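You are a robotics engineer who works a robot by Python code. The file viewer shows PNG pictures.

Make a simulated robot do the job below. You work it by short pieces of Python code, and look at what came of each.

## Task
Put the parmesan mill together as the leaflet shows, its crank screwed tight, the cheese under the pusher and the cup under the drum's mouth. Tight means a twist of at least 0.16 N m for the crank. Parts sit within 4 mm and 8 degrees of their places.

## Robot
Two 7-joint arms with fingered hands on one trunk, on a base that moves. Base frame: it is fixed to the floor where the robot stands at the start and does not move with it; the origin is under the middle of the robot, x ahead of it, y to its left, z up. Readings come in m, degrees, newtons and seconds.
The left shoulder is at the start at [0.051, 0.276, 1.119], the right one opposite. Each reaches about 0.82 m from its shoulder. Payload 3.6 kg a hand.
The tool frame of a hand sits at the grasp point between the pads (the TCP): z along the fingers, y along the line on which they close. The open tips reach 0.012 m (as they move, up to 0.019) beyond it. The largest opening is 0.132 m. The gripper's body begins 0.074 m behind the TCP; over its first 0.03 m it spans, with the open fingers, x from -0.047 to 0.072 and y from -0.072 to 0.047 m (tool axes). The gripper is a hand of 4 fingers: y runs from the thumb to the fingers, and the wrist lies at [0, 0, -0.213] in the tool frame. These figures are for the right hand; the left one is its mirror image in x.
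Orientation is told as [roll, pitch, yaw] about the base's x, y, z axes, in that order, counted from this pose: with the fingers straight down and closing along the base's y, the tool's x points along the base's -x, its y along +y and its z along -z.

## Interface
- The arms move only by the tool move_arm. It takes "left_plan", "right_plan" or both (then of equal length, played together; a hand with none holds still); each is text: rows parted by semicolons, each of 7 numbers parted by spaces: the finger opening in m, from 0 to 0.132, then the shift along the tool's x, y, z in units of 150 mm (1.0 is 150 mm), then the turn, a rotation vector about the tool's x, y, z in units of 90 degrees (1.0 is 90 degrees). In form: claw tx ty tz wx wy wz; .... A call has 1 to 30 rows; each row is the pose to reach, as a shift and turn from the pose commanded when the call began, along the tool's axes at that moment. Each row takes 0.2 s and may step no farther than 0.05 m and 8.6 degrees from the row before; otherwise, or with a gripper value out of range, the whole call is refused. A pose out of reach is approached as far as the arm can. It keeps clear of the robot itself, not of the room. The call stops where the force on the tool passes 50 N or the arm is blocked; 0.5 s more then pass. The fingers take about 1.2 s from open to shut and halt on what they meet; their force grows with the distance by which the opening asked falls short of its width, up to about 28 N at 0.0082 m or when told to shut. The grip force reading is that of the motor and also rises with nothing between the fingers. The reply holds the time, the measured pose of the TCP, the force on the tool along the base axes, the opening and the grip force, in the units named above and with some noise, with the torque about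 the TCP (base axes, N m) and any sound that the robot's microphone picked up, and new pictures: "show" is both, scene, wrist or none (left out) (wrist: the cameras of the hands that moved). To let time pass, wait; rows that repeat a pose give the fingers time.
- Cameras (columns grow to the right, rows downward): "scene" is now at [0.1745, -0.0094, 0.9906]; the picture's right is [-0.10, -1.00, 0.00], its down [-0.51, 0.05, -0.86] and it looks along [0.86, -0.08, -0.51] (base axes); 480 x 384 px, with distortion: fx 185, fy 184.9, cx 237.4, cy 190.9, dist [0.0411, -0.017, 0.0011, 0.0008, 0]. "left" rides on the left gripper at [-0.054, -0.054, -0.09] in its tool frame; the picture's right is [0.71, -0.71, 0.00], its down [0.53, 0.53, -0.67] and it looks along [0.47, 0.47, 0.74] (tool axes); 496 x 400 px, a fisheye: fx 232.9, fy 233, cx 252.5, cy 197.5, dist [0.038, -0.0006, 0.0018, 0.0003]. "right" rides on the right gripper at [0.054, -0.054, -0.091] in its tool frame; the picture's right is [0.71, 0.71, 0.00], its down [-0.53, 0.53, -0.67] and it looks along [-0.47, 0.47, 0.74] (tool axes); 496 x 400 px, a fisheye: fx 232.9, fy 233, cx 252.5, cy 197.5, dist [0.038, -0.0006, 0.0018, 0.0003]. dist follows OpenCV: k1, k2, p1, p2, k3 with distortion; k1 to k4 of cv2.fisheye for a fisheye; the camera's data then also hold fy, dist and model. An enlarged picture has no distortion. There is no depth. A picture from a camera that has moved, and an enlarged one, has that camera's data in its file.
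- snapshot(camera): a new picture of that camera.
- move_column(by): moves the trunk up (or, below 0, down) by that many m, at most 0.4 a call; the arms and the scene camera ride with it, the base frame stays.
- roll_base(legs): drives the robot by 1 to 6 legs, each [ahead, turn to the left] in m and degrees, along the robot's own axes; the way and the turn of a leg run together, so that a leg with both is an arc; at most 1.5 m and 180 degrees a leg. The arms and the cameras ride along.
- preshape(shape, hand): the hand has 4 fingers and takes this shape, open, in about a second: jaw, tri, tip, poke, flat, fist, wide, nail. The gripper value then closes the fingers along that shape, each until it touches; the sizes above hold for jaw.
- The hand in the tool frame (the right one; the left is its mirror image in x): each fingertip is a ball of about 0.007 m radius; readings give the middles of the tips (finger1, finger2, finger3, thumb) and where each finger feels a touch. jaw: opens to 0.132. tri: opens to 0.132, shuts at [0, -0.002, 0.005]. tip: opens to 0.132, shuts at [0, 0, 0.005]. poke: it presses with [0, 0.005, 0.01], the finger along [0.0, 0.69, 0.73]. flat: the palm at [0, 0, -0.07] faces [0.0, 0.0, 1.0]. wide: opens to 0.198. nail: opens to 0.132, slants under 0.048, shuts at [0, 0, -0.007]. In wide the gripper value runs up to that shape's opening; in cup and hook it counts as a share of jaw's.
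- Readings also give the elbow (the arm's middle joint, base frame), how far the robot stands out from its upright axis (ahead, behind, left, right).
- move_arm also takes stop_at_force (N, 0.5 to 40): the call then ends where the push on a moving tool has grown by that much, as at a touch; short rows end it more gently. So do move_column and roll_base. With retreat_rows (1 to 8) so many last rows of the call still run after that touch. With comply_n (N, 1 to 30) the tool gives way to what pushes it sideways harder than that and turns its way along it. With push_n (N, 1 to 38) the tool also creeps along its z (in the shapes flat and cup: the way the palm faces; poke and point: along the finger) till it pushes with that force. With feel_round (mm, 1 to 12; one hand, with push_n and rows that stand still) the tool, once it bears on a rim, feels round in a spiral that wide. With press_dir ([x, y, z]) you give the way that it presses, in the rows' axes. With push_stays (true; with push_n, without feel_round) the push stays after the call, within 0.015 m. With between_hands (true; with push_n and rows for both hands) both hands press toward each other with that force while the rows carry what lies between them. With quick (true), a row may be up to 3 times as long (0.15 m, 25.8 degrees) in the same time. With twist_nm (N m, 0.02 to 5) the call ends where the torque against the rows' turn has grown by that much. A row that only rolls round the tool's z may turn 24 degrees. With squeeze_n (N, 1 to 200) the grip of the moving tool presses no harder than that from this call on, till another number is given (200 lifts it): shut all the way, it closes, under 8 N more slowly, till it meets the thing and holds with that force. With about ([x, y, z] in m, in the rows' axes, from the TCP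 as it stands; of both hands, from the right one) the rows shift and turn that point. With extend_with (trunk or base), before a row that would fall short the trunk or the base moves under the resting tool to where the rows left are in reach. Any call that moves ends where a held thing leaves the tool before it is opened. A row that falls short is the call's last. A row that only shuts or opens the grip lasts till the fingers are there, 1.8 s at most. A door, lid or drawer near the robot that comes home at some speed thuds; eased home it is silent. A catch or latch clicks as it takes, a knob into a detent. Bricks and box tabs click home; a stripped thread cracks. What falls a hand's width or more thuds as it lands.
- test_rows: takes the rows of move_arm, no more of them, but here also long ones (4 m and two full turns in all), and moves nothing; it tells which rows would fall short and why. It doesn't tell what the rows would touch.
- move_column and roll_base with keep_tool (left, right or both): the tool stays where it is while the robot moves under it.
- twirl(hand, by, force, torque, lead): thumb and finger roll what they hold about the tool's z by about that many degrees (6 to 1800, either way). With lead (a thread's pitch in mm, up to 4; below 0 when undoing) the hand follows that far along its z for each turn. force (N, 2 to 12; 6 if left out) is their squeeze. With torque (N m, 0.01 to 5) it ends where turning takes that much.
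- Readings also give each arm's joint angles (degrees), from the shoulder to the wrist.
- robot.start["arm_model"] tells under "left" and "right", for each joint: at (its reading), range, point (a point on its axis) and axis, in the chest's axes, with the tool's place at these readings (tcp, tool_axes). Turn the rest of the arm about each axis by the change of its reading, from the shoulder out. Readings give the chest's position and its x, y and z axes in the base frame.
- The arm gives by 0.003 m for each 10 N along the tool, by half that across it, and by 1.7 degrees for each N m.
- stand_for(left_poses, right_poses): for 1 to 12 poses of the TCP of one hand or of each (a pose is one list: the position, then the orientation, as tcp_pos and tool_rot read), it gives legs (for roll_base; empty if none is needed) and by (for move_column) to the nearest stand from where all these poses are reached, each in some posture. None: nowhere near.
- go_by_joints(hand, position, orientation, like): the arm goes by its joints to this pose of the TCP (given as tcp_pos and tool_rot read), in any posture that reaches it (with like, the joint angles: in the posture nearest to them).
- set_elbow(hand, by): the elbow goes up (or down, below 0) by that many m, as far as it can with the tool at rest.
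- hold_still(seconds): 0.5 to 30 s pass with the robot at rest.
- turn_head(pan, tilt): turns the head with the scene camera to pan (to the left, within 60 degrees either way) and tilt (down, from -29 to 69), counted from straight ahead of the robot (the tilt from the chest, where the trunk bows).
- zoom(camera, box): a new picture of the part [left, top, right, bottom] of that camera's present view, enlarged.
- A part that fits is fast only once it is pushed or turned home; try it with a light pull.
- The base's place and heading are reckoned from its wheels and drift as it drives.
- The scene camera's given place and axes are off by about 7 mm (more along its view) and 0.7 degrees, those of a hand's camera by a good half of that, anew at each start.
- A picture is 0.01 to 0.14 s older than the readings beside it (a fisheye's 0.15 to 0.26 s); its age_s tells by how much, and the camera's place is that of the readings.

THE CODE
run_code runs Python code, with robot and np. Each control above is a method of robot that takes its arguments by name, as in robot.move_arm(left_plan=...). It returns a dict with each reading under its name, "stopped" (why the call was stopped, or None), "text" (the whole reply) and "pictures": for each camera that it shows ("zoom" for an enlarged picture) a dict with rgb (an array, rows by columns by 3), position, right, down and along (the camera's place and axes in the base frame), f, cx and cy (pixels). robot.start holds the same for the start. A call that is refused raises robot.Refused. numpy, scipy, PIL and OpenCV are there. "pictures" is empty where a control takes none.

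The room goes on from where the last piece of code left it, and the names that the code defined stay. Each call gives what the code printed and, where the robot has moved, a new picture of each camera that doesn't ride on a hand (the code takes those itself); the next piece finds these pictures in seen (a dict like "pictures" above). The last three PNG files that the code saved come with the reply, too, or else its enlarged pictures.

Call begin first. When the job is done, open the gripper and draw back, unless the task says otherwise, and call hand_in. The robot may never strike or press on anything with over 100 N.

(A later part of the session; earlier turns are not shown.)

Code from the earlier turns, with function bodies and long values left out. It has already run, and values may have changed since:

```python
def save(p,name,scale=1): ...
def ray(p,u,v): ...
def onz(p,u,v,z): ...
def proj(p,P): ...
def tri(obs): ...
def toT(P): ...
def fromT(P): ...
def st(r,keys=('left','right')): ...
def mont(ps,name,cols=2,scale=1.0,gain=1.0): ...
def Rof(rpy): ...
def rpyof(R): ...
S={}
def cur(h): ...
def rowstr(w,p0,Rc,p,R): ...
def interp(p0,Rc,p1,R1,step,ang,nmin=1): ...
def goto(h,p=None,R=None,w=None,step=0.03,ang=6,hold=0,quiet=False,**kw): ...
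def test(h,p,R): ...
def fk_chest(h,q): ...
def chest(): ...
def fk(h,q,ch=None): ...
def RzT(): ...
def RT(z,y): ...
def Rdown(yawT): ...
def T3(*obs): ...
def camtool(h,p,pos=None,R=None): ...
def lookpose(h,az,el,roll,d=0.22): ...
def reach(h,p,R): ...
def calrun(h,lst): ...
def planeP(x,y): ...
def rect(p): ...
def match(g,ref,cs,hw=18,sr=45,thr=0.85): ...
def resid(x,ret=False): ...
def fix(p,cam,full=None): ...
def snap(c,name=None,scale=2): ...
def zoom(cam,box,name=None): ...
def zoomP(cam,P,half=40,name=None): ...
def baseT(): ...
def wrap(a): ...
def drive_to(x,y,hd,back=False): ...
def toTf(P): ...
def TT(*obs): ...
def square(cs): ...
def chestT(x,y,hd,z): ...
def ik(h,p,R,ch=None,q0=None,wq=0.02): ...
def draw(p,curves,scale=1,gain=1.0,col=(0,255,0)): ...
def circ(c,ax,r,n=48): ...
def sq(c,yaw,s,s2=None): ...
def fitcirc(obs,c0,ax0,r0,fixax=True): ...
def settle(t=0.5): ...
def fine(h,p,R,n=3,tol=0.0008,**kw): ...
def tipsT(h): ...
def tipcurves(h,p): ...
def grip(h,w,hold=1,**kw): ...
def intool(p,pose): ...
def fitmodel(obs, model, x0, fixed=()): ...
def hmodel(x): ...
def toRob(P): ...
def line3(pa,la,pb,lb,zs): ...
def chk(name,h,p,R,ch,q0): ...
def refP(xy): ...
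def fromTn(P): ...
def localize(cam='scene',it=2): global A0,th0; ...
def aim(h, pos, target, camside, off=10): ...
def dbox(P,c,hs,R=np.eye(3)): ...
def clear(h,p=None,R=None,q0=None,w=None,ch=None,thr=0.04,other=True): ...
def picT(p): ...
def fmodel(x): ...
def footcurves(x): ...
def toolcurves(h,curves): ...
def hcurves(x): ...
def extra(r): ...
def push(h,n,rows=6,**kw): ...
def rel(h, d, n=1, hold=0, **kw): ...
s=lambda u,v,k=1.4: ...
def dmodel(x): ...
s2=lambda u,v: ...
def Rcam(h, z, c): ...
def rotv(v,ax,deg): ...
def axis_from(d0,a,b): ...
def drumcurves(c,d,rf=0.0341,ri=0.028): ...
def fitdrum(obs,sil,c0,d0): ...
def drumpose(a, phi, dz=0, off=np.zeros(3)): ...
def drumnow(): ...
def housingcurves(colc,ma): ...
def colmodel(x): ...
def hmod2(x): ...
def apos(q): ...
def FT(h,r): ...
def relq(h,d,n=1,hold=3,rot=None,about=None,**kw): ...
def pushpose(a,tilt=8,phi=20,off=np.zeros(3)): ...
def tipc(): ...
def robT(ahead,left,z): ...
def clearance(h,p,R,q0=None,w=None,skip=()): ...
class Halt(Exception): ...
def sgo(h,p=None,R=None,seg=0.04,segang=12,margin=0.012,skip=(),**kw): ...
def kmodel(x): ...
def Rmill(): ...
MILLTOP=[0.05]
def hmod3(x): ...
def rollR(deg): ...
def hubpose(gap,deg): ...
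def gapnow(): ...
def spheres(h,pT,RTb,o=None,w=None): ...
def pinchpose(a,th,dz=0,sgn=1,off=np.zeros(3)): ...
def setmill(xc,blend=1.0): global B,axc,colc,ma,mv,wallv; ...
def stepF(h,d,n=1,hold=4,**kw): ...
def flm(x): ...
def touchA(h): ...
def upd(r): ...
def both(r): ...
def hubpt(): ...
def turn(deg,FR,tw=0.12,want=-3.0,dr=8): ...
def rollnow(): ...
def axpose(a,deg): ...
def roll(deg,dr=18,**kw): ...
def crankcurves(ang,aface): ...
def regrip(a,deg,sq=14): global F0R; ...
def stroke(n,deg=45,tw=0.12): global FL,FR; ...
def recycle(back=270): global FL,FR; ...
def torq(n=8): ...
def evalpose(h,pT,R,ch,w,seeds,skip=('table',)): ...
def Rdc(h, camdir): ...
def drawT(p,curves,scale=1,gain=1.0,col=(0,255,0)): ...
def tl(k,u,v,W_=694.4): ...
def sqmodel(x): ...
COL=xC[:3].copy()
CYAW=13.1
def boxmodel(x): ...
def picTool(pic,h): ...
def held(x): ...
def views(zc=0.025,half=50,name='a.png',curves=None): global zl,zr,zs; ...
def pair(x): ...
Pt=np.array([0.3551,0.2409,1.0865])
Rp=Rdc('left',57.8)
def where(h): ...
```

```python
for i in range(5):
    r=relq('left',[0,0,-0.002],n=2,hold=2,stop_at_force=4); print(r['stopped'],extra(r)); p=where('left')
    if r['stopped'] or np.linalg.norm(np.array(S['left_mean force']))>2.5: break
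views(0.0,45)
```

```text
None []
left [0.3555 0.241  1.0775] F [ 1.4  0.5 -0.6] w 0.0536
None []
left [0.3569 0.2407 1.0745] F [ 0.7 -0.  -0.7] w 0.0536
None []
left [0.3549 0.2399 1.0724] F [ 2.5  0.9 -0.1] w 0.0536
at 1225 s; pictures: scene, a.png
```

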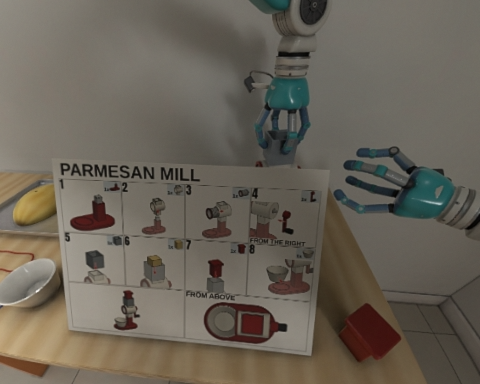

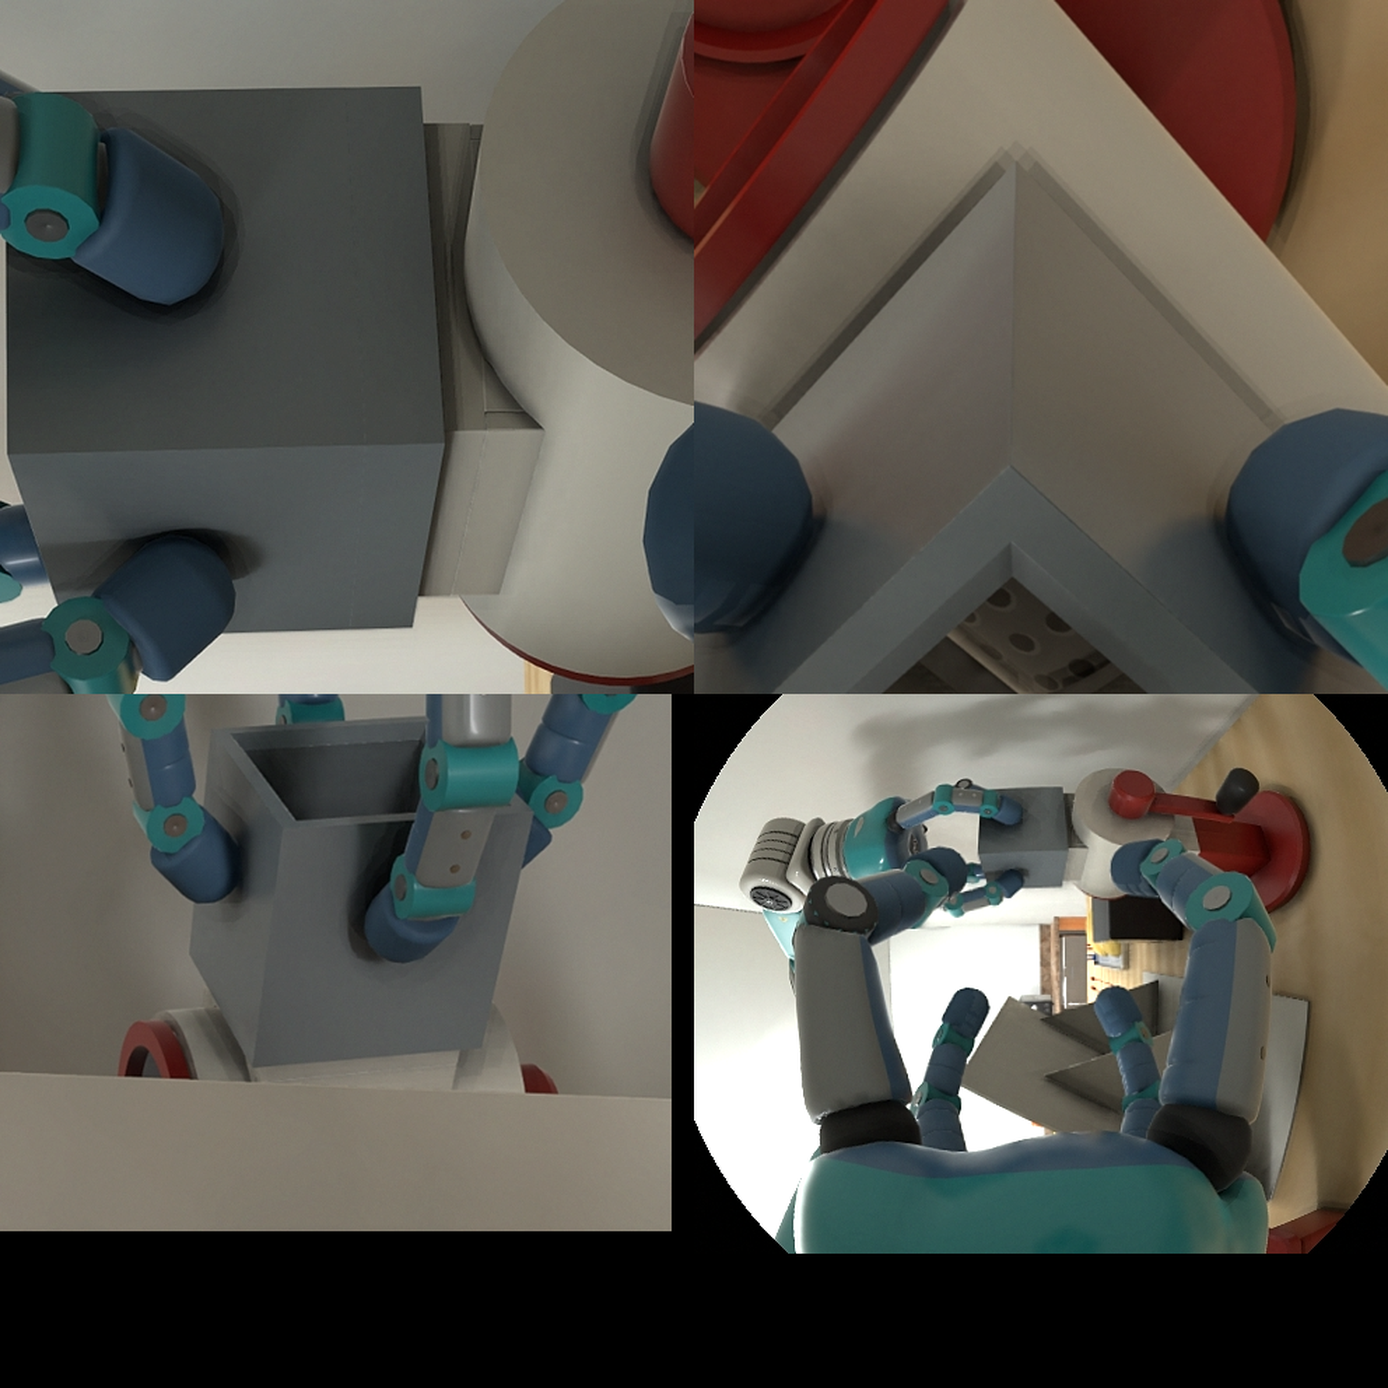

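```python
r=relq('left',[0.0012,0.0005,0],n=1,hold=2); where('left')
r=push('left',5,rows=10); where('left')
views(0.0,45)
```

```text
left [0.3545 0.2419 1.0722] F [1.1 0.9 0.2] w 0.0536
[0.3556 0.2407 1.0703] None F [1.1 0.7 6. ] [1.46, -0.95, 4.11] [[-0.029, -0.0002, 0.0036], [0.0007, 0.0292, 0.0048], [0.0282, -0.0004, 0.0053], [0.0001, -0.0279, 0.0049]] ['heard: snap']
left [0.3556 0.2407 1.0703] F [ 1.8 -0.2  5. ] w 0.0539
at 1230 s; pictures: scene, a.png
```

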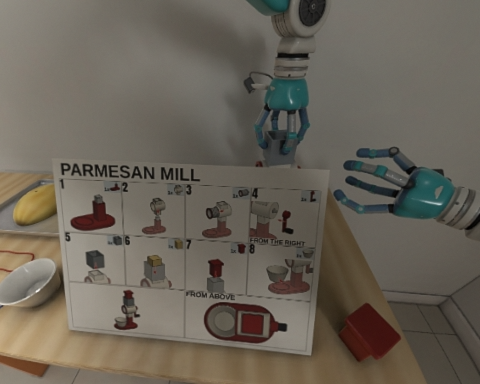

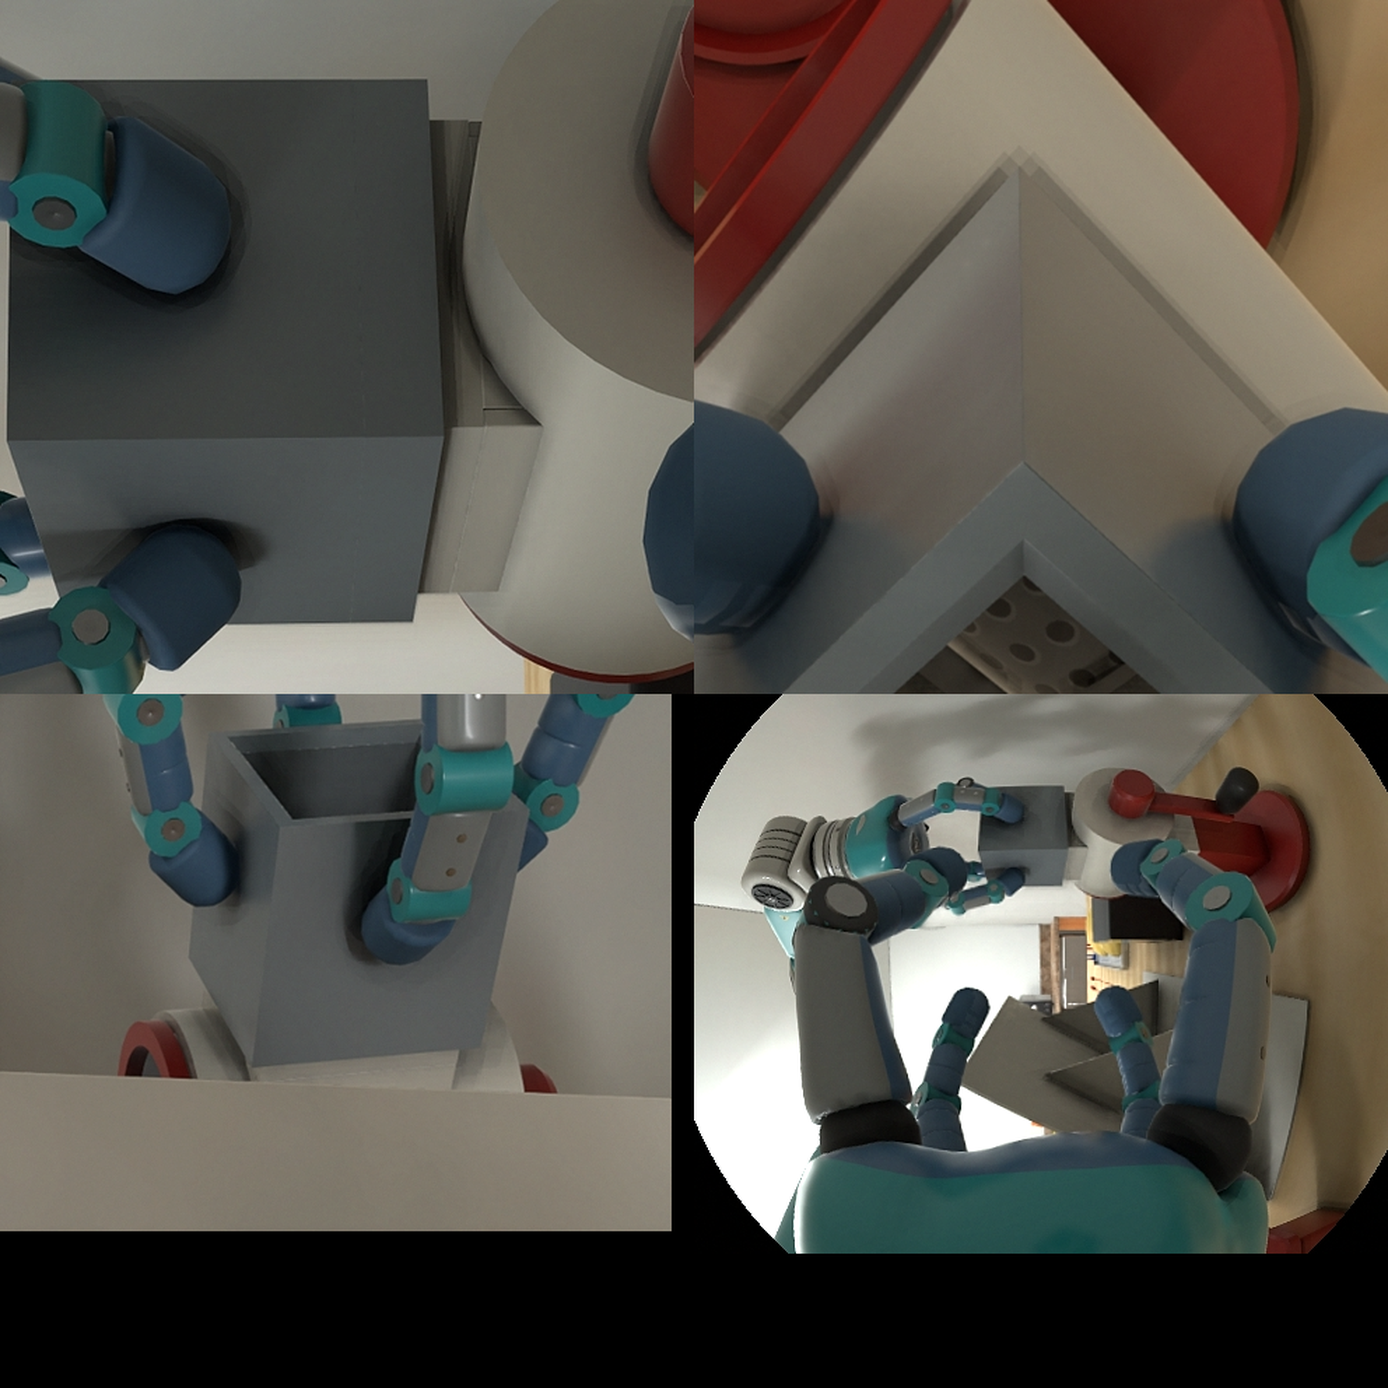

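```python
r=push('left',9,rows=8); where('left')
z0=picT(zoomP('right',fromT(COL+[0,0,-0.06]),90))
for i in range(8):
    r=relq('left',[0.0002,0,0.0012],n=1,hold=2); print(r['stopped'],extra(r),end=' '); p=where('left')
    if S['left_mean force'][2]<-3.3 or extra(r): break
z1=picT(zoomP('right',fromT(COL+[0,0,-0.06]),90))
mont([z0,z1],'a.png',2,1.4,1.4)
```

```text
[0.3556 0.2407 1.0699] None F [ 1.5 -0.2  8.1] [1.52, -0.43, 7.73] [[-0.0286, 0.0002, 0.0038], [0.0003, 0.0289, 0.0047], [0.0274, -0.0001, 0.0043], [-0.0001, -0.0286, 0.0053]] []
left [0.3556 0.2407 1.0698] F [1.6 0.3 8.4] w 0.0539
None [] left [0.3556 0.2407 1.0698] F [1.7 0.4 7.2] w 0.0539
None [] left [0.3555 0.2407 1.0699] F [ 1.9 -0.4  4.3] w 0.054
None [] left [0.3557 0.2408 1.0699] F [ 1.1 -0.9  2.7] w 0.0539
None [] left [0.3558 0.2408 1.0702] F [ 0.7 -1.7 -0.8] w 0.0539
None [] left [0.3558 0.2408 1.0705] F [ 0.2 -1.7 -3.6] w 0.0539
at 1240 s; pictures: scene, a.png
```

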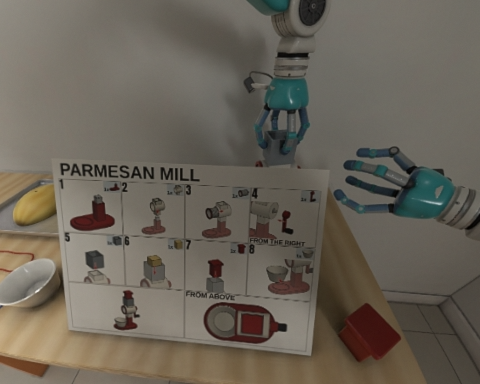

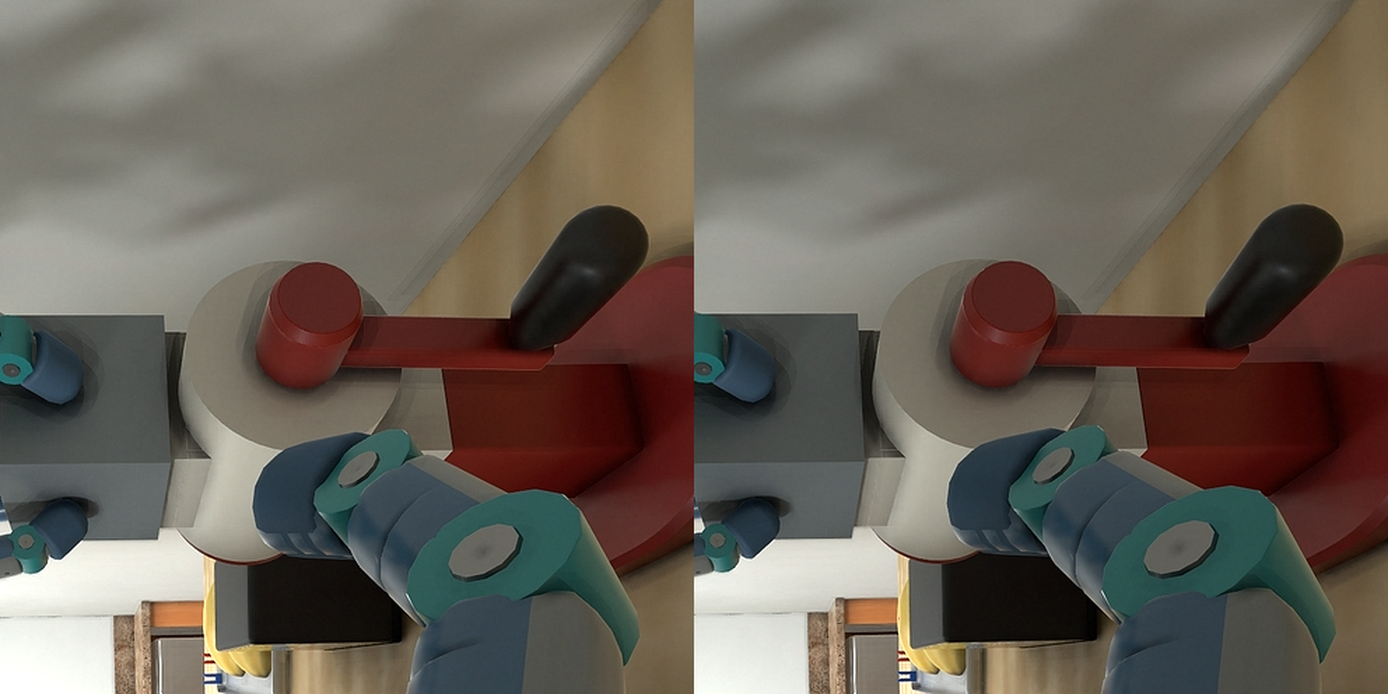

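```python
r=relq('left',[0,-0.0006,-0.0018],n=2,hold=2); where('left')
r=grip('left',0.049,hold=2,squeeze_n=3); print(extra(r))
r=grip('left',0.062,hold=2); print(extra(r))
r=grip('left',0.078,hold=1); print(extra(r))
MILLTOP[0]=0.10
goto('left',fromT([0.3554,0.2408,1.13]),Rp,step=0.015,quiet=True); settle()
CT=np.array([0.3554,0.2408,1.086])
z=picT(zoomP('left',fromT(CT),65)); zr=picT(zoomP('right',fromT(CT-[0,0,0.04]),60))
mont([drawT(z,[sq(CT,CYAW,0.0573)]),zr],'a.png',2,1.4,1.4); CH1=z
```

```text
left [0.3559 0.2407 1.0701] F [0.3 1.  0.6] w 0.0538
left w 0.0541 gf 3.4 F [0.9, -0.1, 0.8] None [[-0.0345, 0.0001, 0.0054], [0.0008, 0.0341, 0.0054], [0.0333, -0.0002, 0.0048], [-0.0004, -0.0323, 0.0044]] ['left_touch: [[-0.0288, -0.0001, 0.0044], [0.0005, 0.0289, 0.0049], [0.0279, 0.0, 0.0045], [0.0001, -0.0277, 0.0051]]']
[]
left w 0.061 gf 0.0 F [-0.1, 0.3, 0.2] None [[-0.037, -0.0007, 0.0053], [0.0001, 0.0378, 0.0049], [0.0367, -0.0001, 0.0059], [0.0003, -0.0371, 0.0054]] []
[]
left w 0.0774 gf 0.1 F [0.6, 1.1, -0.1] None [[-0.044, -0.0004, 0.0053], [0.0002, 0.0445, 0.0046], [0.0461, 0.0001, 0.0057], [0.0004, -0.0456, 0.0049]] []
[]
at 1247 s; pictures: scene, a.png
```

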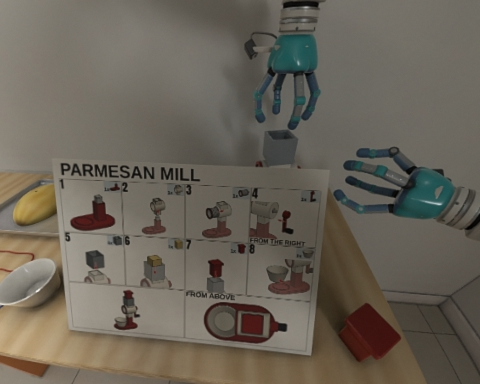

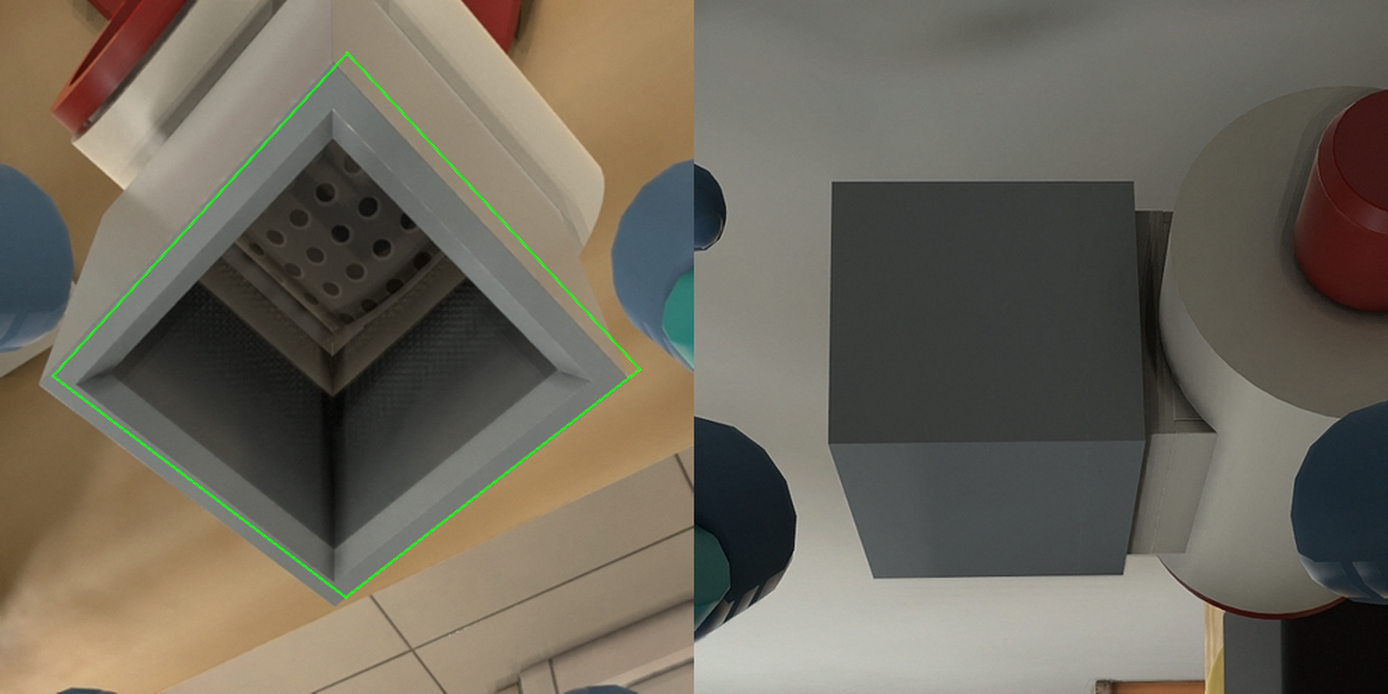

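```python
ck=np.array([0.430,0.436,0.883])
sgo('left',fromT([0.41,0.40,1.13]),Rdc('left',73),margin=0.015,step=0.03,w=0.07)
P=fromT([0.432,0.43,0.98])
sgo('left',P,Rdc('left',73),margin=0.015,step=0.02); settle()
K0=picT(zoomP('left',fromT(ck),45))
sgo('left',P,Rdc('left',160),margin=0.012,segang=30,step=0.02,ang=8); settle()
K1=picT(zoomP('left',fromT(ck),45))
mont([K0,K1],'a.png',2,1.4,1.5)
```

```text
left [  96.   59. -112.   80.  -67.   63.   85.] e 0.0 elbow [0.24  0.604 1.461] []
left [  79.   49. -113.   62.  -67.   52.   74.] e 0.0 elbow [0.251 0.581 1.363] ['box:finger 35']
left [  82.   46. -123.   62.  -57.   48.  158.] e 0.0 elbow [0.253 0.565 1.374] ['box:finger 31']
at 1259 s; pictures: scene, a.png
```

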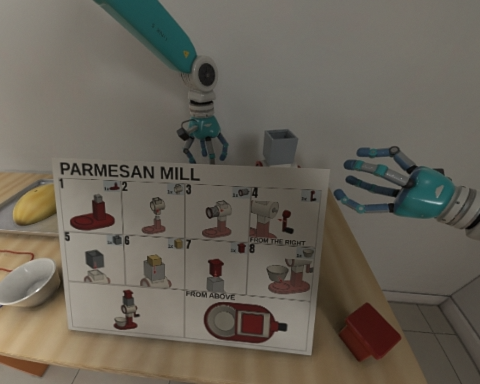

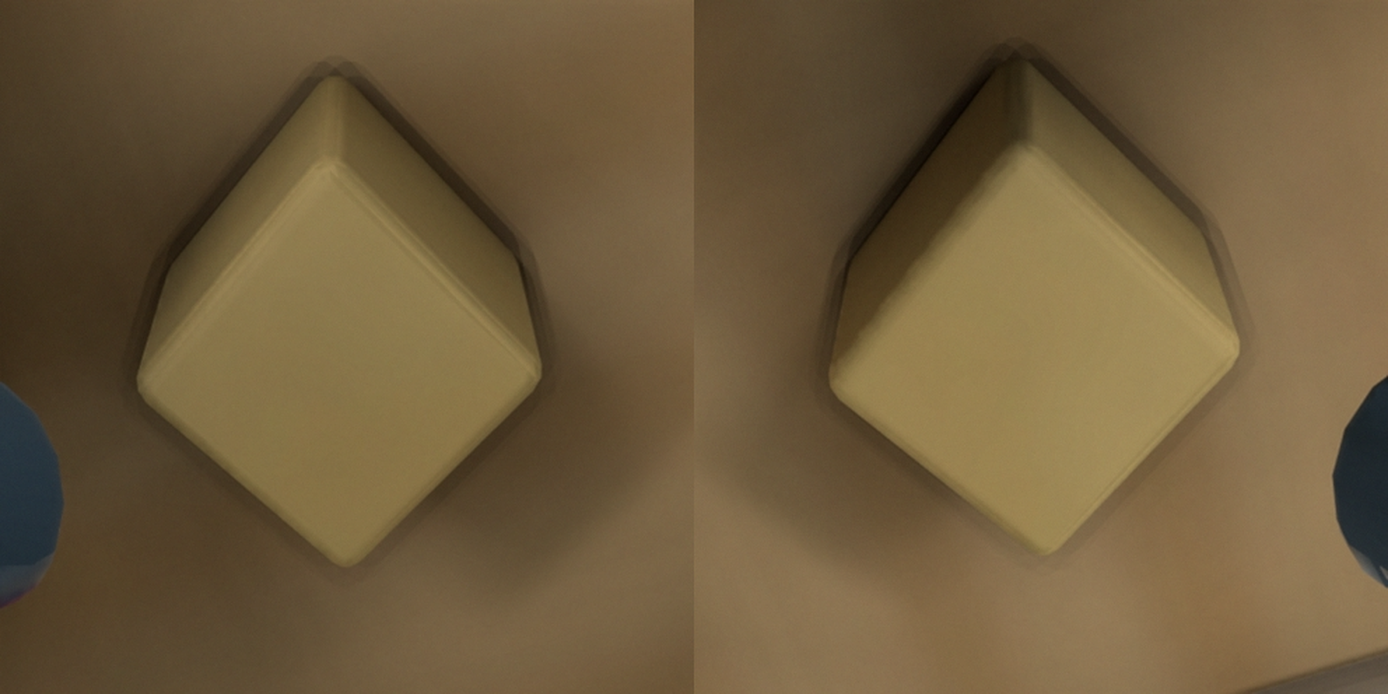

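```python
obs=[(K0,0,[tl(0,328,152)]),(K0,2,[tl(0,346,574)]),(K0,3,[tl(0,549,374)]),(K0,1,[tl(0,130,385)]),(K0,'b0',[tl(0,333,66)]),(K0,'b1',[tl(0,166,272)]),(K0,'b3',[tl(0,520,261)]),
     (K1,1,[tl(1,1025,138)]),(K1,3,[tl(1,1046,561)]),(K1,0,[tl(1,1247,347)]),(K1,2,[tl(1,822,382)]),(K1,'b1',[tl(1,1016,50)]),(K1,'b2',[tl(1,847,264)]),(K1,'b0',[tl(1,1205,232)])]
xK=fitmodel(obs,boxmodel,[*ck,0.028,0.037,0.044]); print(xK[3]*1000)
for i in range(2): fitmodel(obs[7*i:7*i+7],boxmodel,xK,fixed=[(4,1e5)])
```

```text
x [0.4288 0.4362 0.8842 0.0289 0.037  0.0448] rms 0.32 max 0.63
28.922008994253243
x [0.429  0.436  0.8844 0.0291 0.037  0.0443] rms 0.16 max 0.31
x [0.4287 0.4364 0.884  0.0289 0.037  0.0453] rms 0.26 max 0.49
at 1259 s; pictures: none, as the robot has not moved
```

```python
Rg=Rdc('left',74)
sgo('left',fromT([0.4288,0.4362,0.98]),Rg,margin=0.012,segang=30,step=0.02,ang=8,w=0.058)
sgo('left',fromT([0.4288,0.4362,0.905]),Rg,margin=0.008,step=0.015)
Pg=fromT([0.4288,0.4362,0.880])
r=goto('left',Pg,Rg,step=0.008,stop_at_force=3,quiet=True); print(r['stopped'])
fine('left',Pg,Rg,n=2); clear('left')
a=snap('left')
grip('left',0.044,squeeze_n=3)
grip('left',0.033,hold=3,squeeze_n=3)
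b=snap('left'); mont([a,b],'a.png',2,1.4,1.4)
```

```text
left [  79.   50. -114.   64.  -66.   51.   76.] e 0.0 elbow [0.252 0.585 1.367] ['box:finger 30']
left [  69.   41. -112.   50.  -65.   48.   70.] e 0.0 elbow [0.242 0.562 1.303] ['box:finger 14']
None
left at [0.4288 0.4357 0.8799] err mm [ 0.  -0.5 -0.1] deg [ 0.01 -0.22 -0.23] F [0.32, -0.33, -0.05]
left [  65.   37. -111.   42.  -64.   48.   66.] e 0.0 elbow [0.234 0.548 1.276] ['box:finger 16', 'table:finger 28']
left w 0.0424 gf 0.0 F [0.4, -0.6, -0.4] None [[-0.0271, -0.0002, 0.0064], [0.0002, 0.0276, 0.0047], [0.0292, 0.0003, 0.0057], [0.0006, -0.0284, 0.0062]] []
left w 0.0352 gf 3.4 F [-0.3, 0.4, 0.1] None [[-0.0231, 0.0006, 0.0053], [-0.0004, 0.0235, 0.0048], [0.0245, 0.0002, 0.0056], [-0.001, -0.024, 0.0049]] ['left_touch: [[-0.0187, -0.0003, 0.0046], [0.0004, 0.0189, 0.0048], [0.02, 0.0001, 0.005], [0.0005, -0.0196, 0.0054]]']
at 1270 s; pictures: scene, a.png
```

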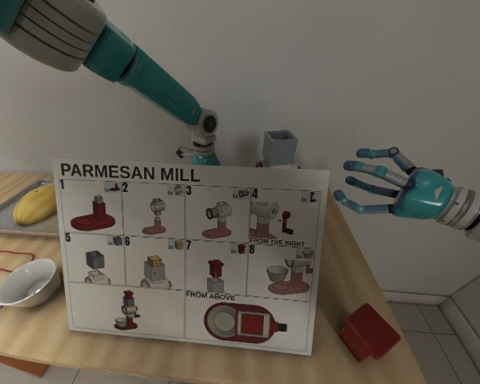

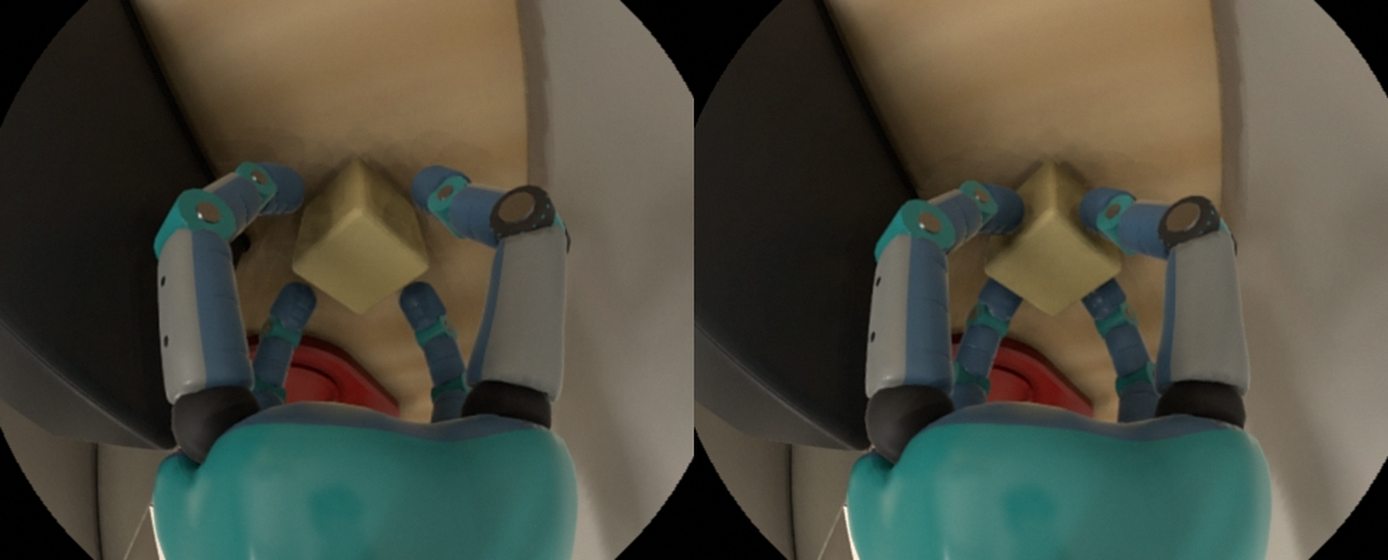

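```python
grip('left',0.031,hold=2,squeeze_n=5)
r=goto('left',fromT([0.4288,0.4362,0.92]),Rg,step=0.008,quiet=True); print(r['stopped'],r['left_gripper_width'],r['left_gripper_force'])
sgo('left',fromT([0.425,0.43,1.15]),Rg,margin=0.008,step=0.02); where('left')
sgo('left',fromT([0.3552,0.2408,1.15]),Rp,margin=0.02,step=0.02)
goto('left',fromT([0.3552,0.2408,1.134]),Rp,step=0.005,quiet=True); where('left')
views(0.055,45)
```

```text
left w 0.0351 gf 3.8 F [-0.8, 0.0, -0.2] None [[-0.0231, 0.0006, 0.0053], [-0.0004, 0.0235, 0.0048], [0.0245, 0.0002, 0.0056], [-0.001, -0.024, 0.0049]] ['left_touch: [[-0.0182, -0.0003, 0.0051], [0.0001, 0.0189, 0.0046], [0.02, 0.0, 0.005], [-0.0004, -0.0183, 0.0052]]']
None 0.0348 5.2
left [  97.   62. -113.   78.  -65.   66.   80.] e 0.0 elbow [0.236 0.62  1.47 ] []
left [0.4265 0.4315 1.15  ] F [ 0.1 -0.  -0.6] w 0.0348
left [ 100.   38. -107.   72.  -64.   67.   83.] e 0.0 elbow [0.238 0.489 1.462] []
left [0.3574 0.2424 1.1331] F [-0.1  0.1 -0.5] w 0.0346
at 1285 s; pictures: scene, a.png
```

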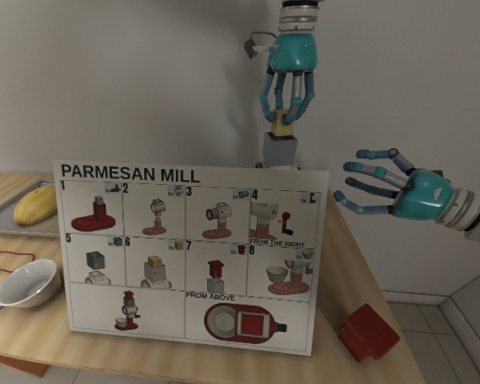

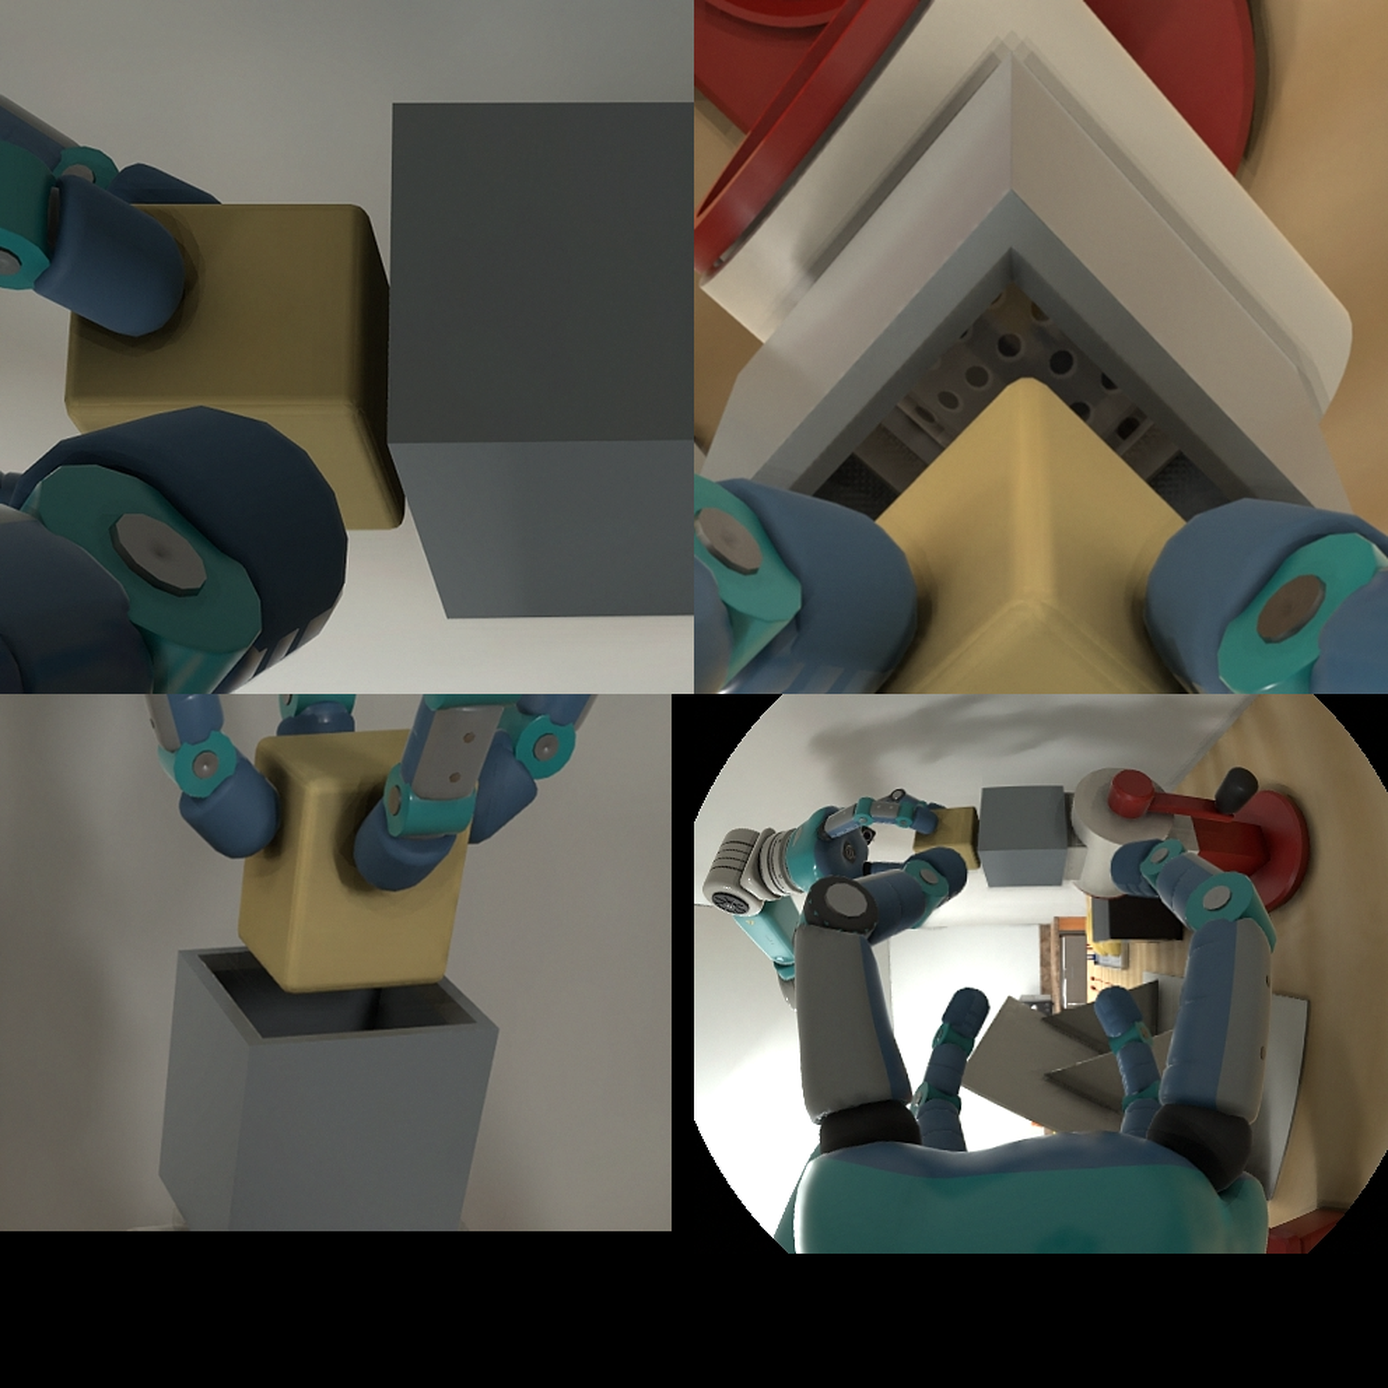

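```python
for i in range(5):
    r=relq('left',[0,0,-0.006],n=3,hold=2,stop_at_force=2); print(r['stopped'],extra(r),end=' '); p=where('left')
    if r['stopped'] or np.linalg.norm(np.array(S['left_mean force']))>1.8: break
views(0.05,45)
```

```text
None [] left [0.3578 0.243  1.1283] F [ 0.4 -0.2 -0.7] w 0.0346
None [] left [0.3577 0.2418 1.1211] F [ 0.4 -0.4 -1. ] w 0.0346
None [] left [0.3578 0.2416 1.1152] F [-0.   0.1 -0.7] w 0.0346
None [] left [0.3581 0.2417 1.11  ] F [-0.2  0.5 -0.6] w 0.0346
None [] left [0.3573 0.2415 1.104 ] F [-0.1 -0.  -0.8] w 0.0344
at 1293 s; pictures: scene, a.png
```

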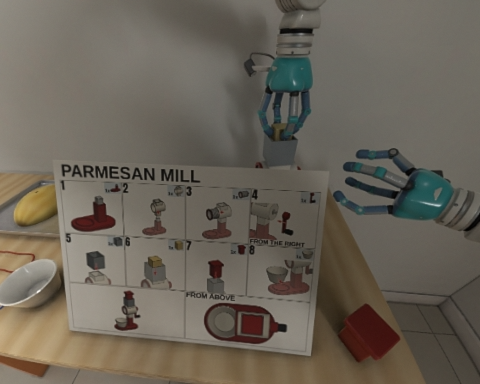

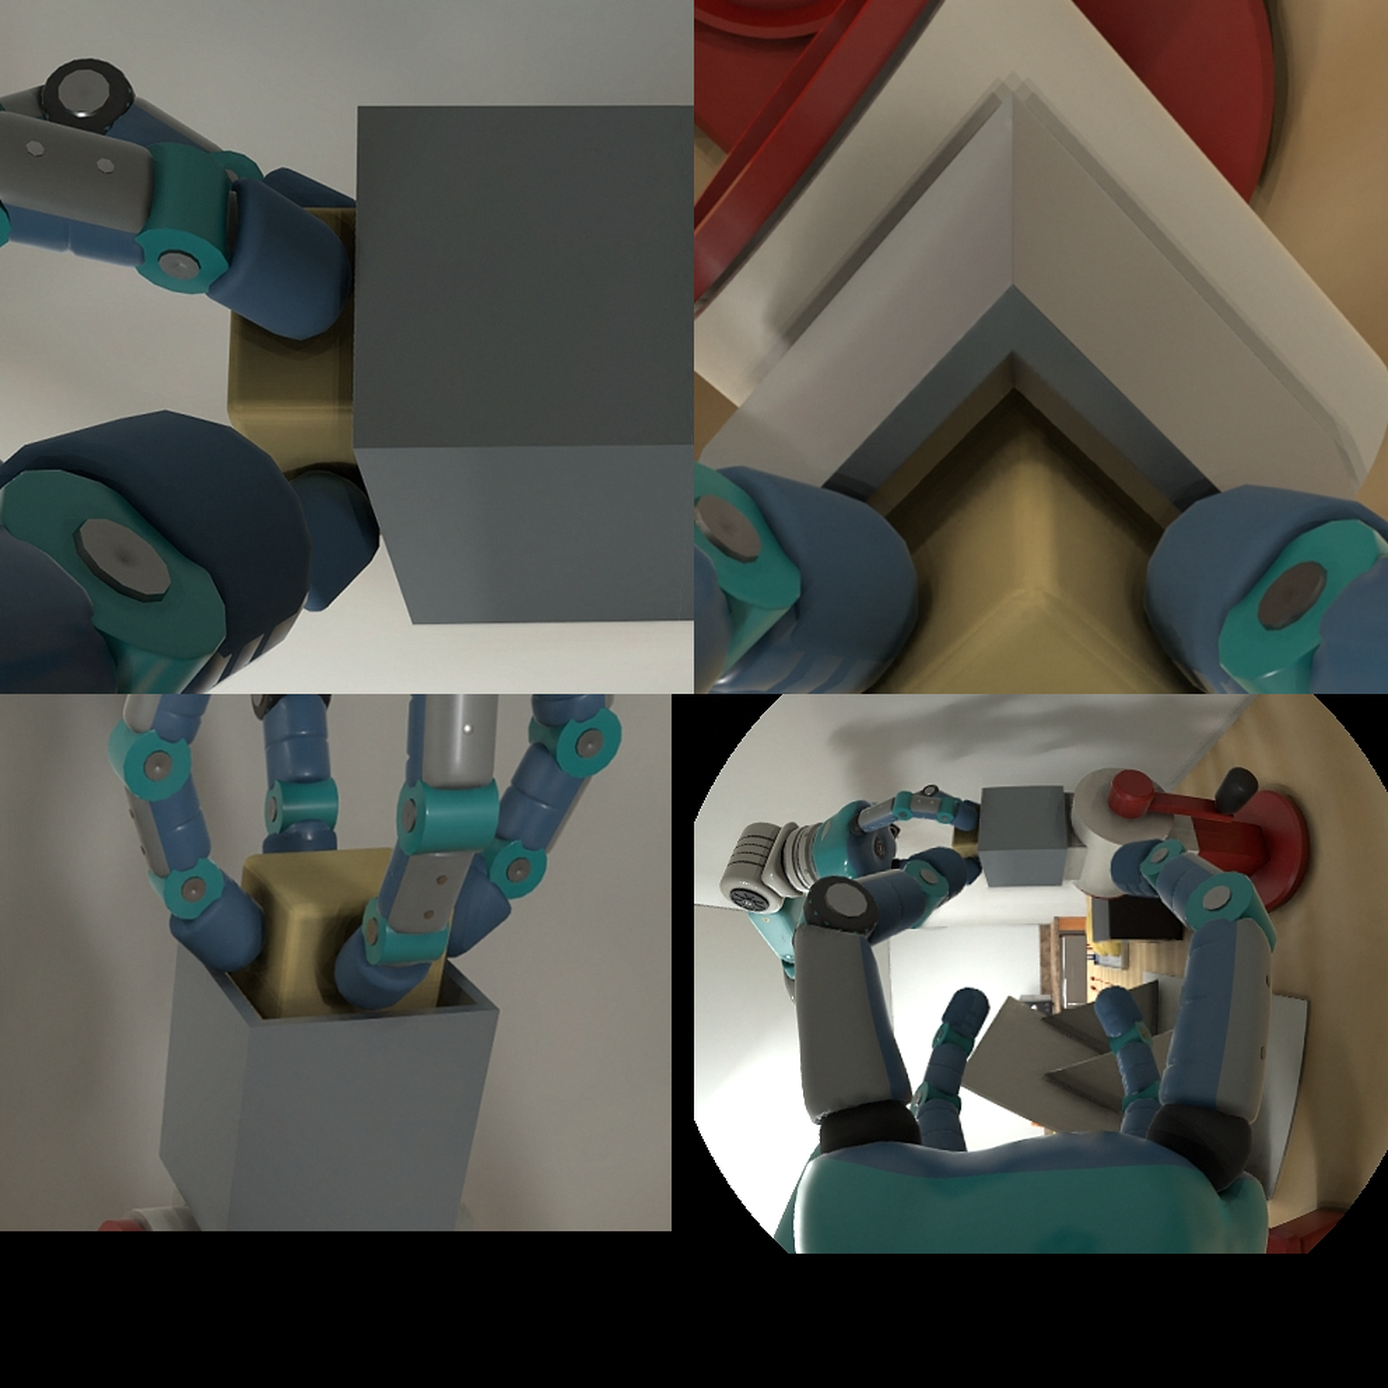

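```python
r=grip('left',0.031,hold=2,squeeze_n=1.5); print(extra(r))
r=grip('left',0.044,hold=4); print(extra(r))
goto('left',fromT([0.3565,0.2412,1.14]),Rp,step=0.012,quiet=True,w=0.044)
grip('left',0.078); settle()
z=picT(zoomP('left',fromT(CT),65)); zr=picT(zoomP('right',fromT(CT-[0,0,0.08]),100))
mont([z,zr],'a.png',2,1.4,1.4)
```

```text
left w 0.035 gf 1.8 F [-0.8, 0.8, -0.8] None [[-0.0241, -0.0002, 0.0058], [-0.0004, 0.0235, 0.0048], [0.0249, -0.0005, 0.0048], [-0.0001, -0.0235, 0.0049]] ['left_touch: [[-0.0175, -0.0003, 0.0054], [-0.0002, 0.019, 0.0055], [0.0199, 0.0001, 0.0055], [0.0001, -0.0195, 0.0053]]']
[]
left w 0.0422 gf 0.0 F [-0.6, 0.2, -0.2] None [[-0.0279, -0.0008, 0.0059], [-0.0001, 0.0295, 0.0063], [0.0287, 0.0, 0.0051], [0.0004, -0.0274, 0.0049]] []
[]
left w 0.0771 gf 0.0 F [0.2, 0.1, 0.1] None [[-0.0451, 0.0003, 0.0055], [0.0007, 0.0451, 0.0049], [0.0449, -0.0002, 0.006], [0.0, -0.0455, 0.0042]] []
at 1298 s; pictures: scene, a.png
```

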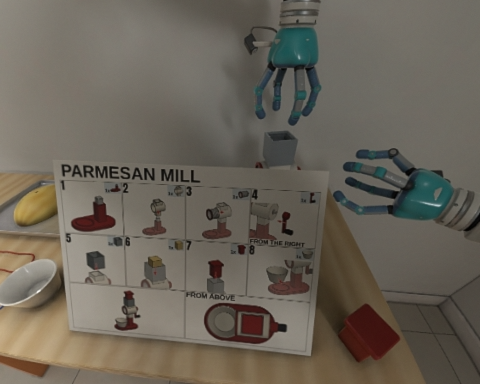

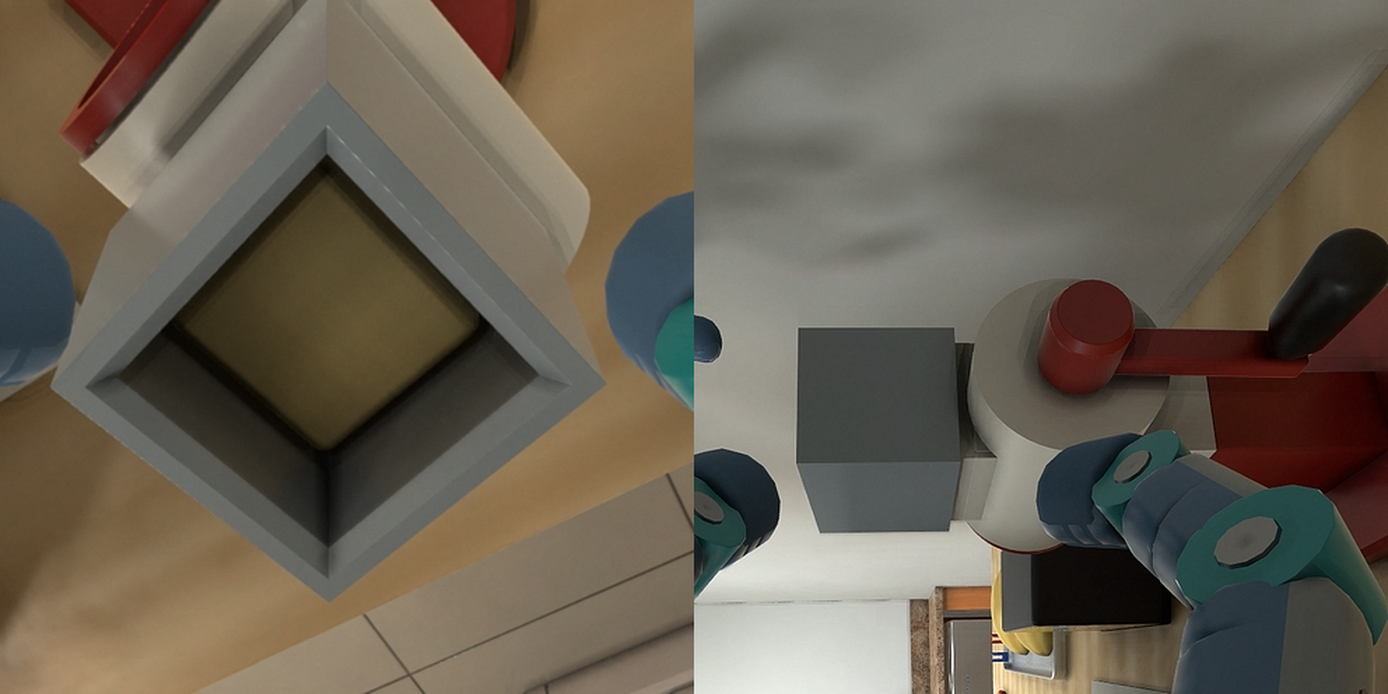

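```python
obs=[(z,0,[tl(0,329,82)]),(z,2,[tl(0,329,601)]),(z,3,[tl(0,607,383)]),(z,1,[tl(0,51,387)])]
xT=fitmodel(obs,sqmodel,[*CT,0.0131,0.0573],fixed=[(4,1e5)])
obs=[(z,2,[tl(0,323,455)]),(z,3,[tl(0,486,322)]),(z,1,[tl(0,174,325)])]
xk=fitmodel(obs,sqmodel,[*(CT-[0,0,0.02]),0.0131,0.037],fixed=[(4,1e5)]); print((xk-xT)[:4]*1000)
zp=picT(zoomP('scene',fromT([0.07,0.10,0.88]),45)); save(zp,'a.png',1.5)
for cd in (0,330,300,270):
    print(cd); clear('left',fromT([0.07,0.10,0.905]),Rdc('left',cd),w=0.08,other=False)
```

```text
x [0.3536 0.2417 1.088  0.013  0.0573] rms 0.06 max 0.1
x [0.3514 0.2381 1.0582 0.0124 0.037 ] rms 0.41 max 0.62
[ -2.20945105  -3.59559682 -29.82584663  -0.63153093]
0
left [  82.   -8. -115.   60.  -84.   51.   66.] e 0.0 elbow [0.123 0.32  1.298] []
330
left [  82.   -8. -114.   60.  -85.   51.   36.] e 0.0 elbow [0.124 0.322 1.296] ['leaf:finger 35']
300
left [  82.   -8. -114.   60.  -85.   52.    6.] e 0.0 elbow [0.124 0.322 1.295] ['leaf:finger 29']
270
left [  81.   -8. -113.   60.  -86.   52.  -24.] e 0.0 elbow [0.125 0.323 1.294] []
at 1298 s; pictures: a.png
```

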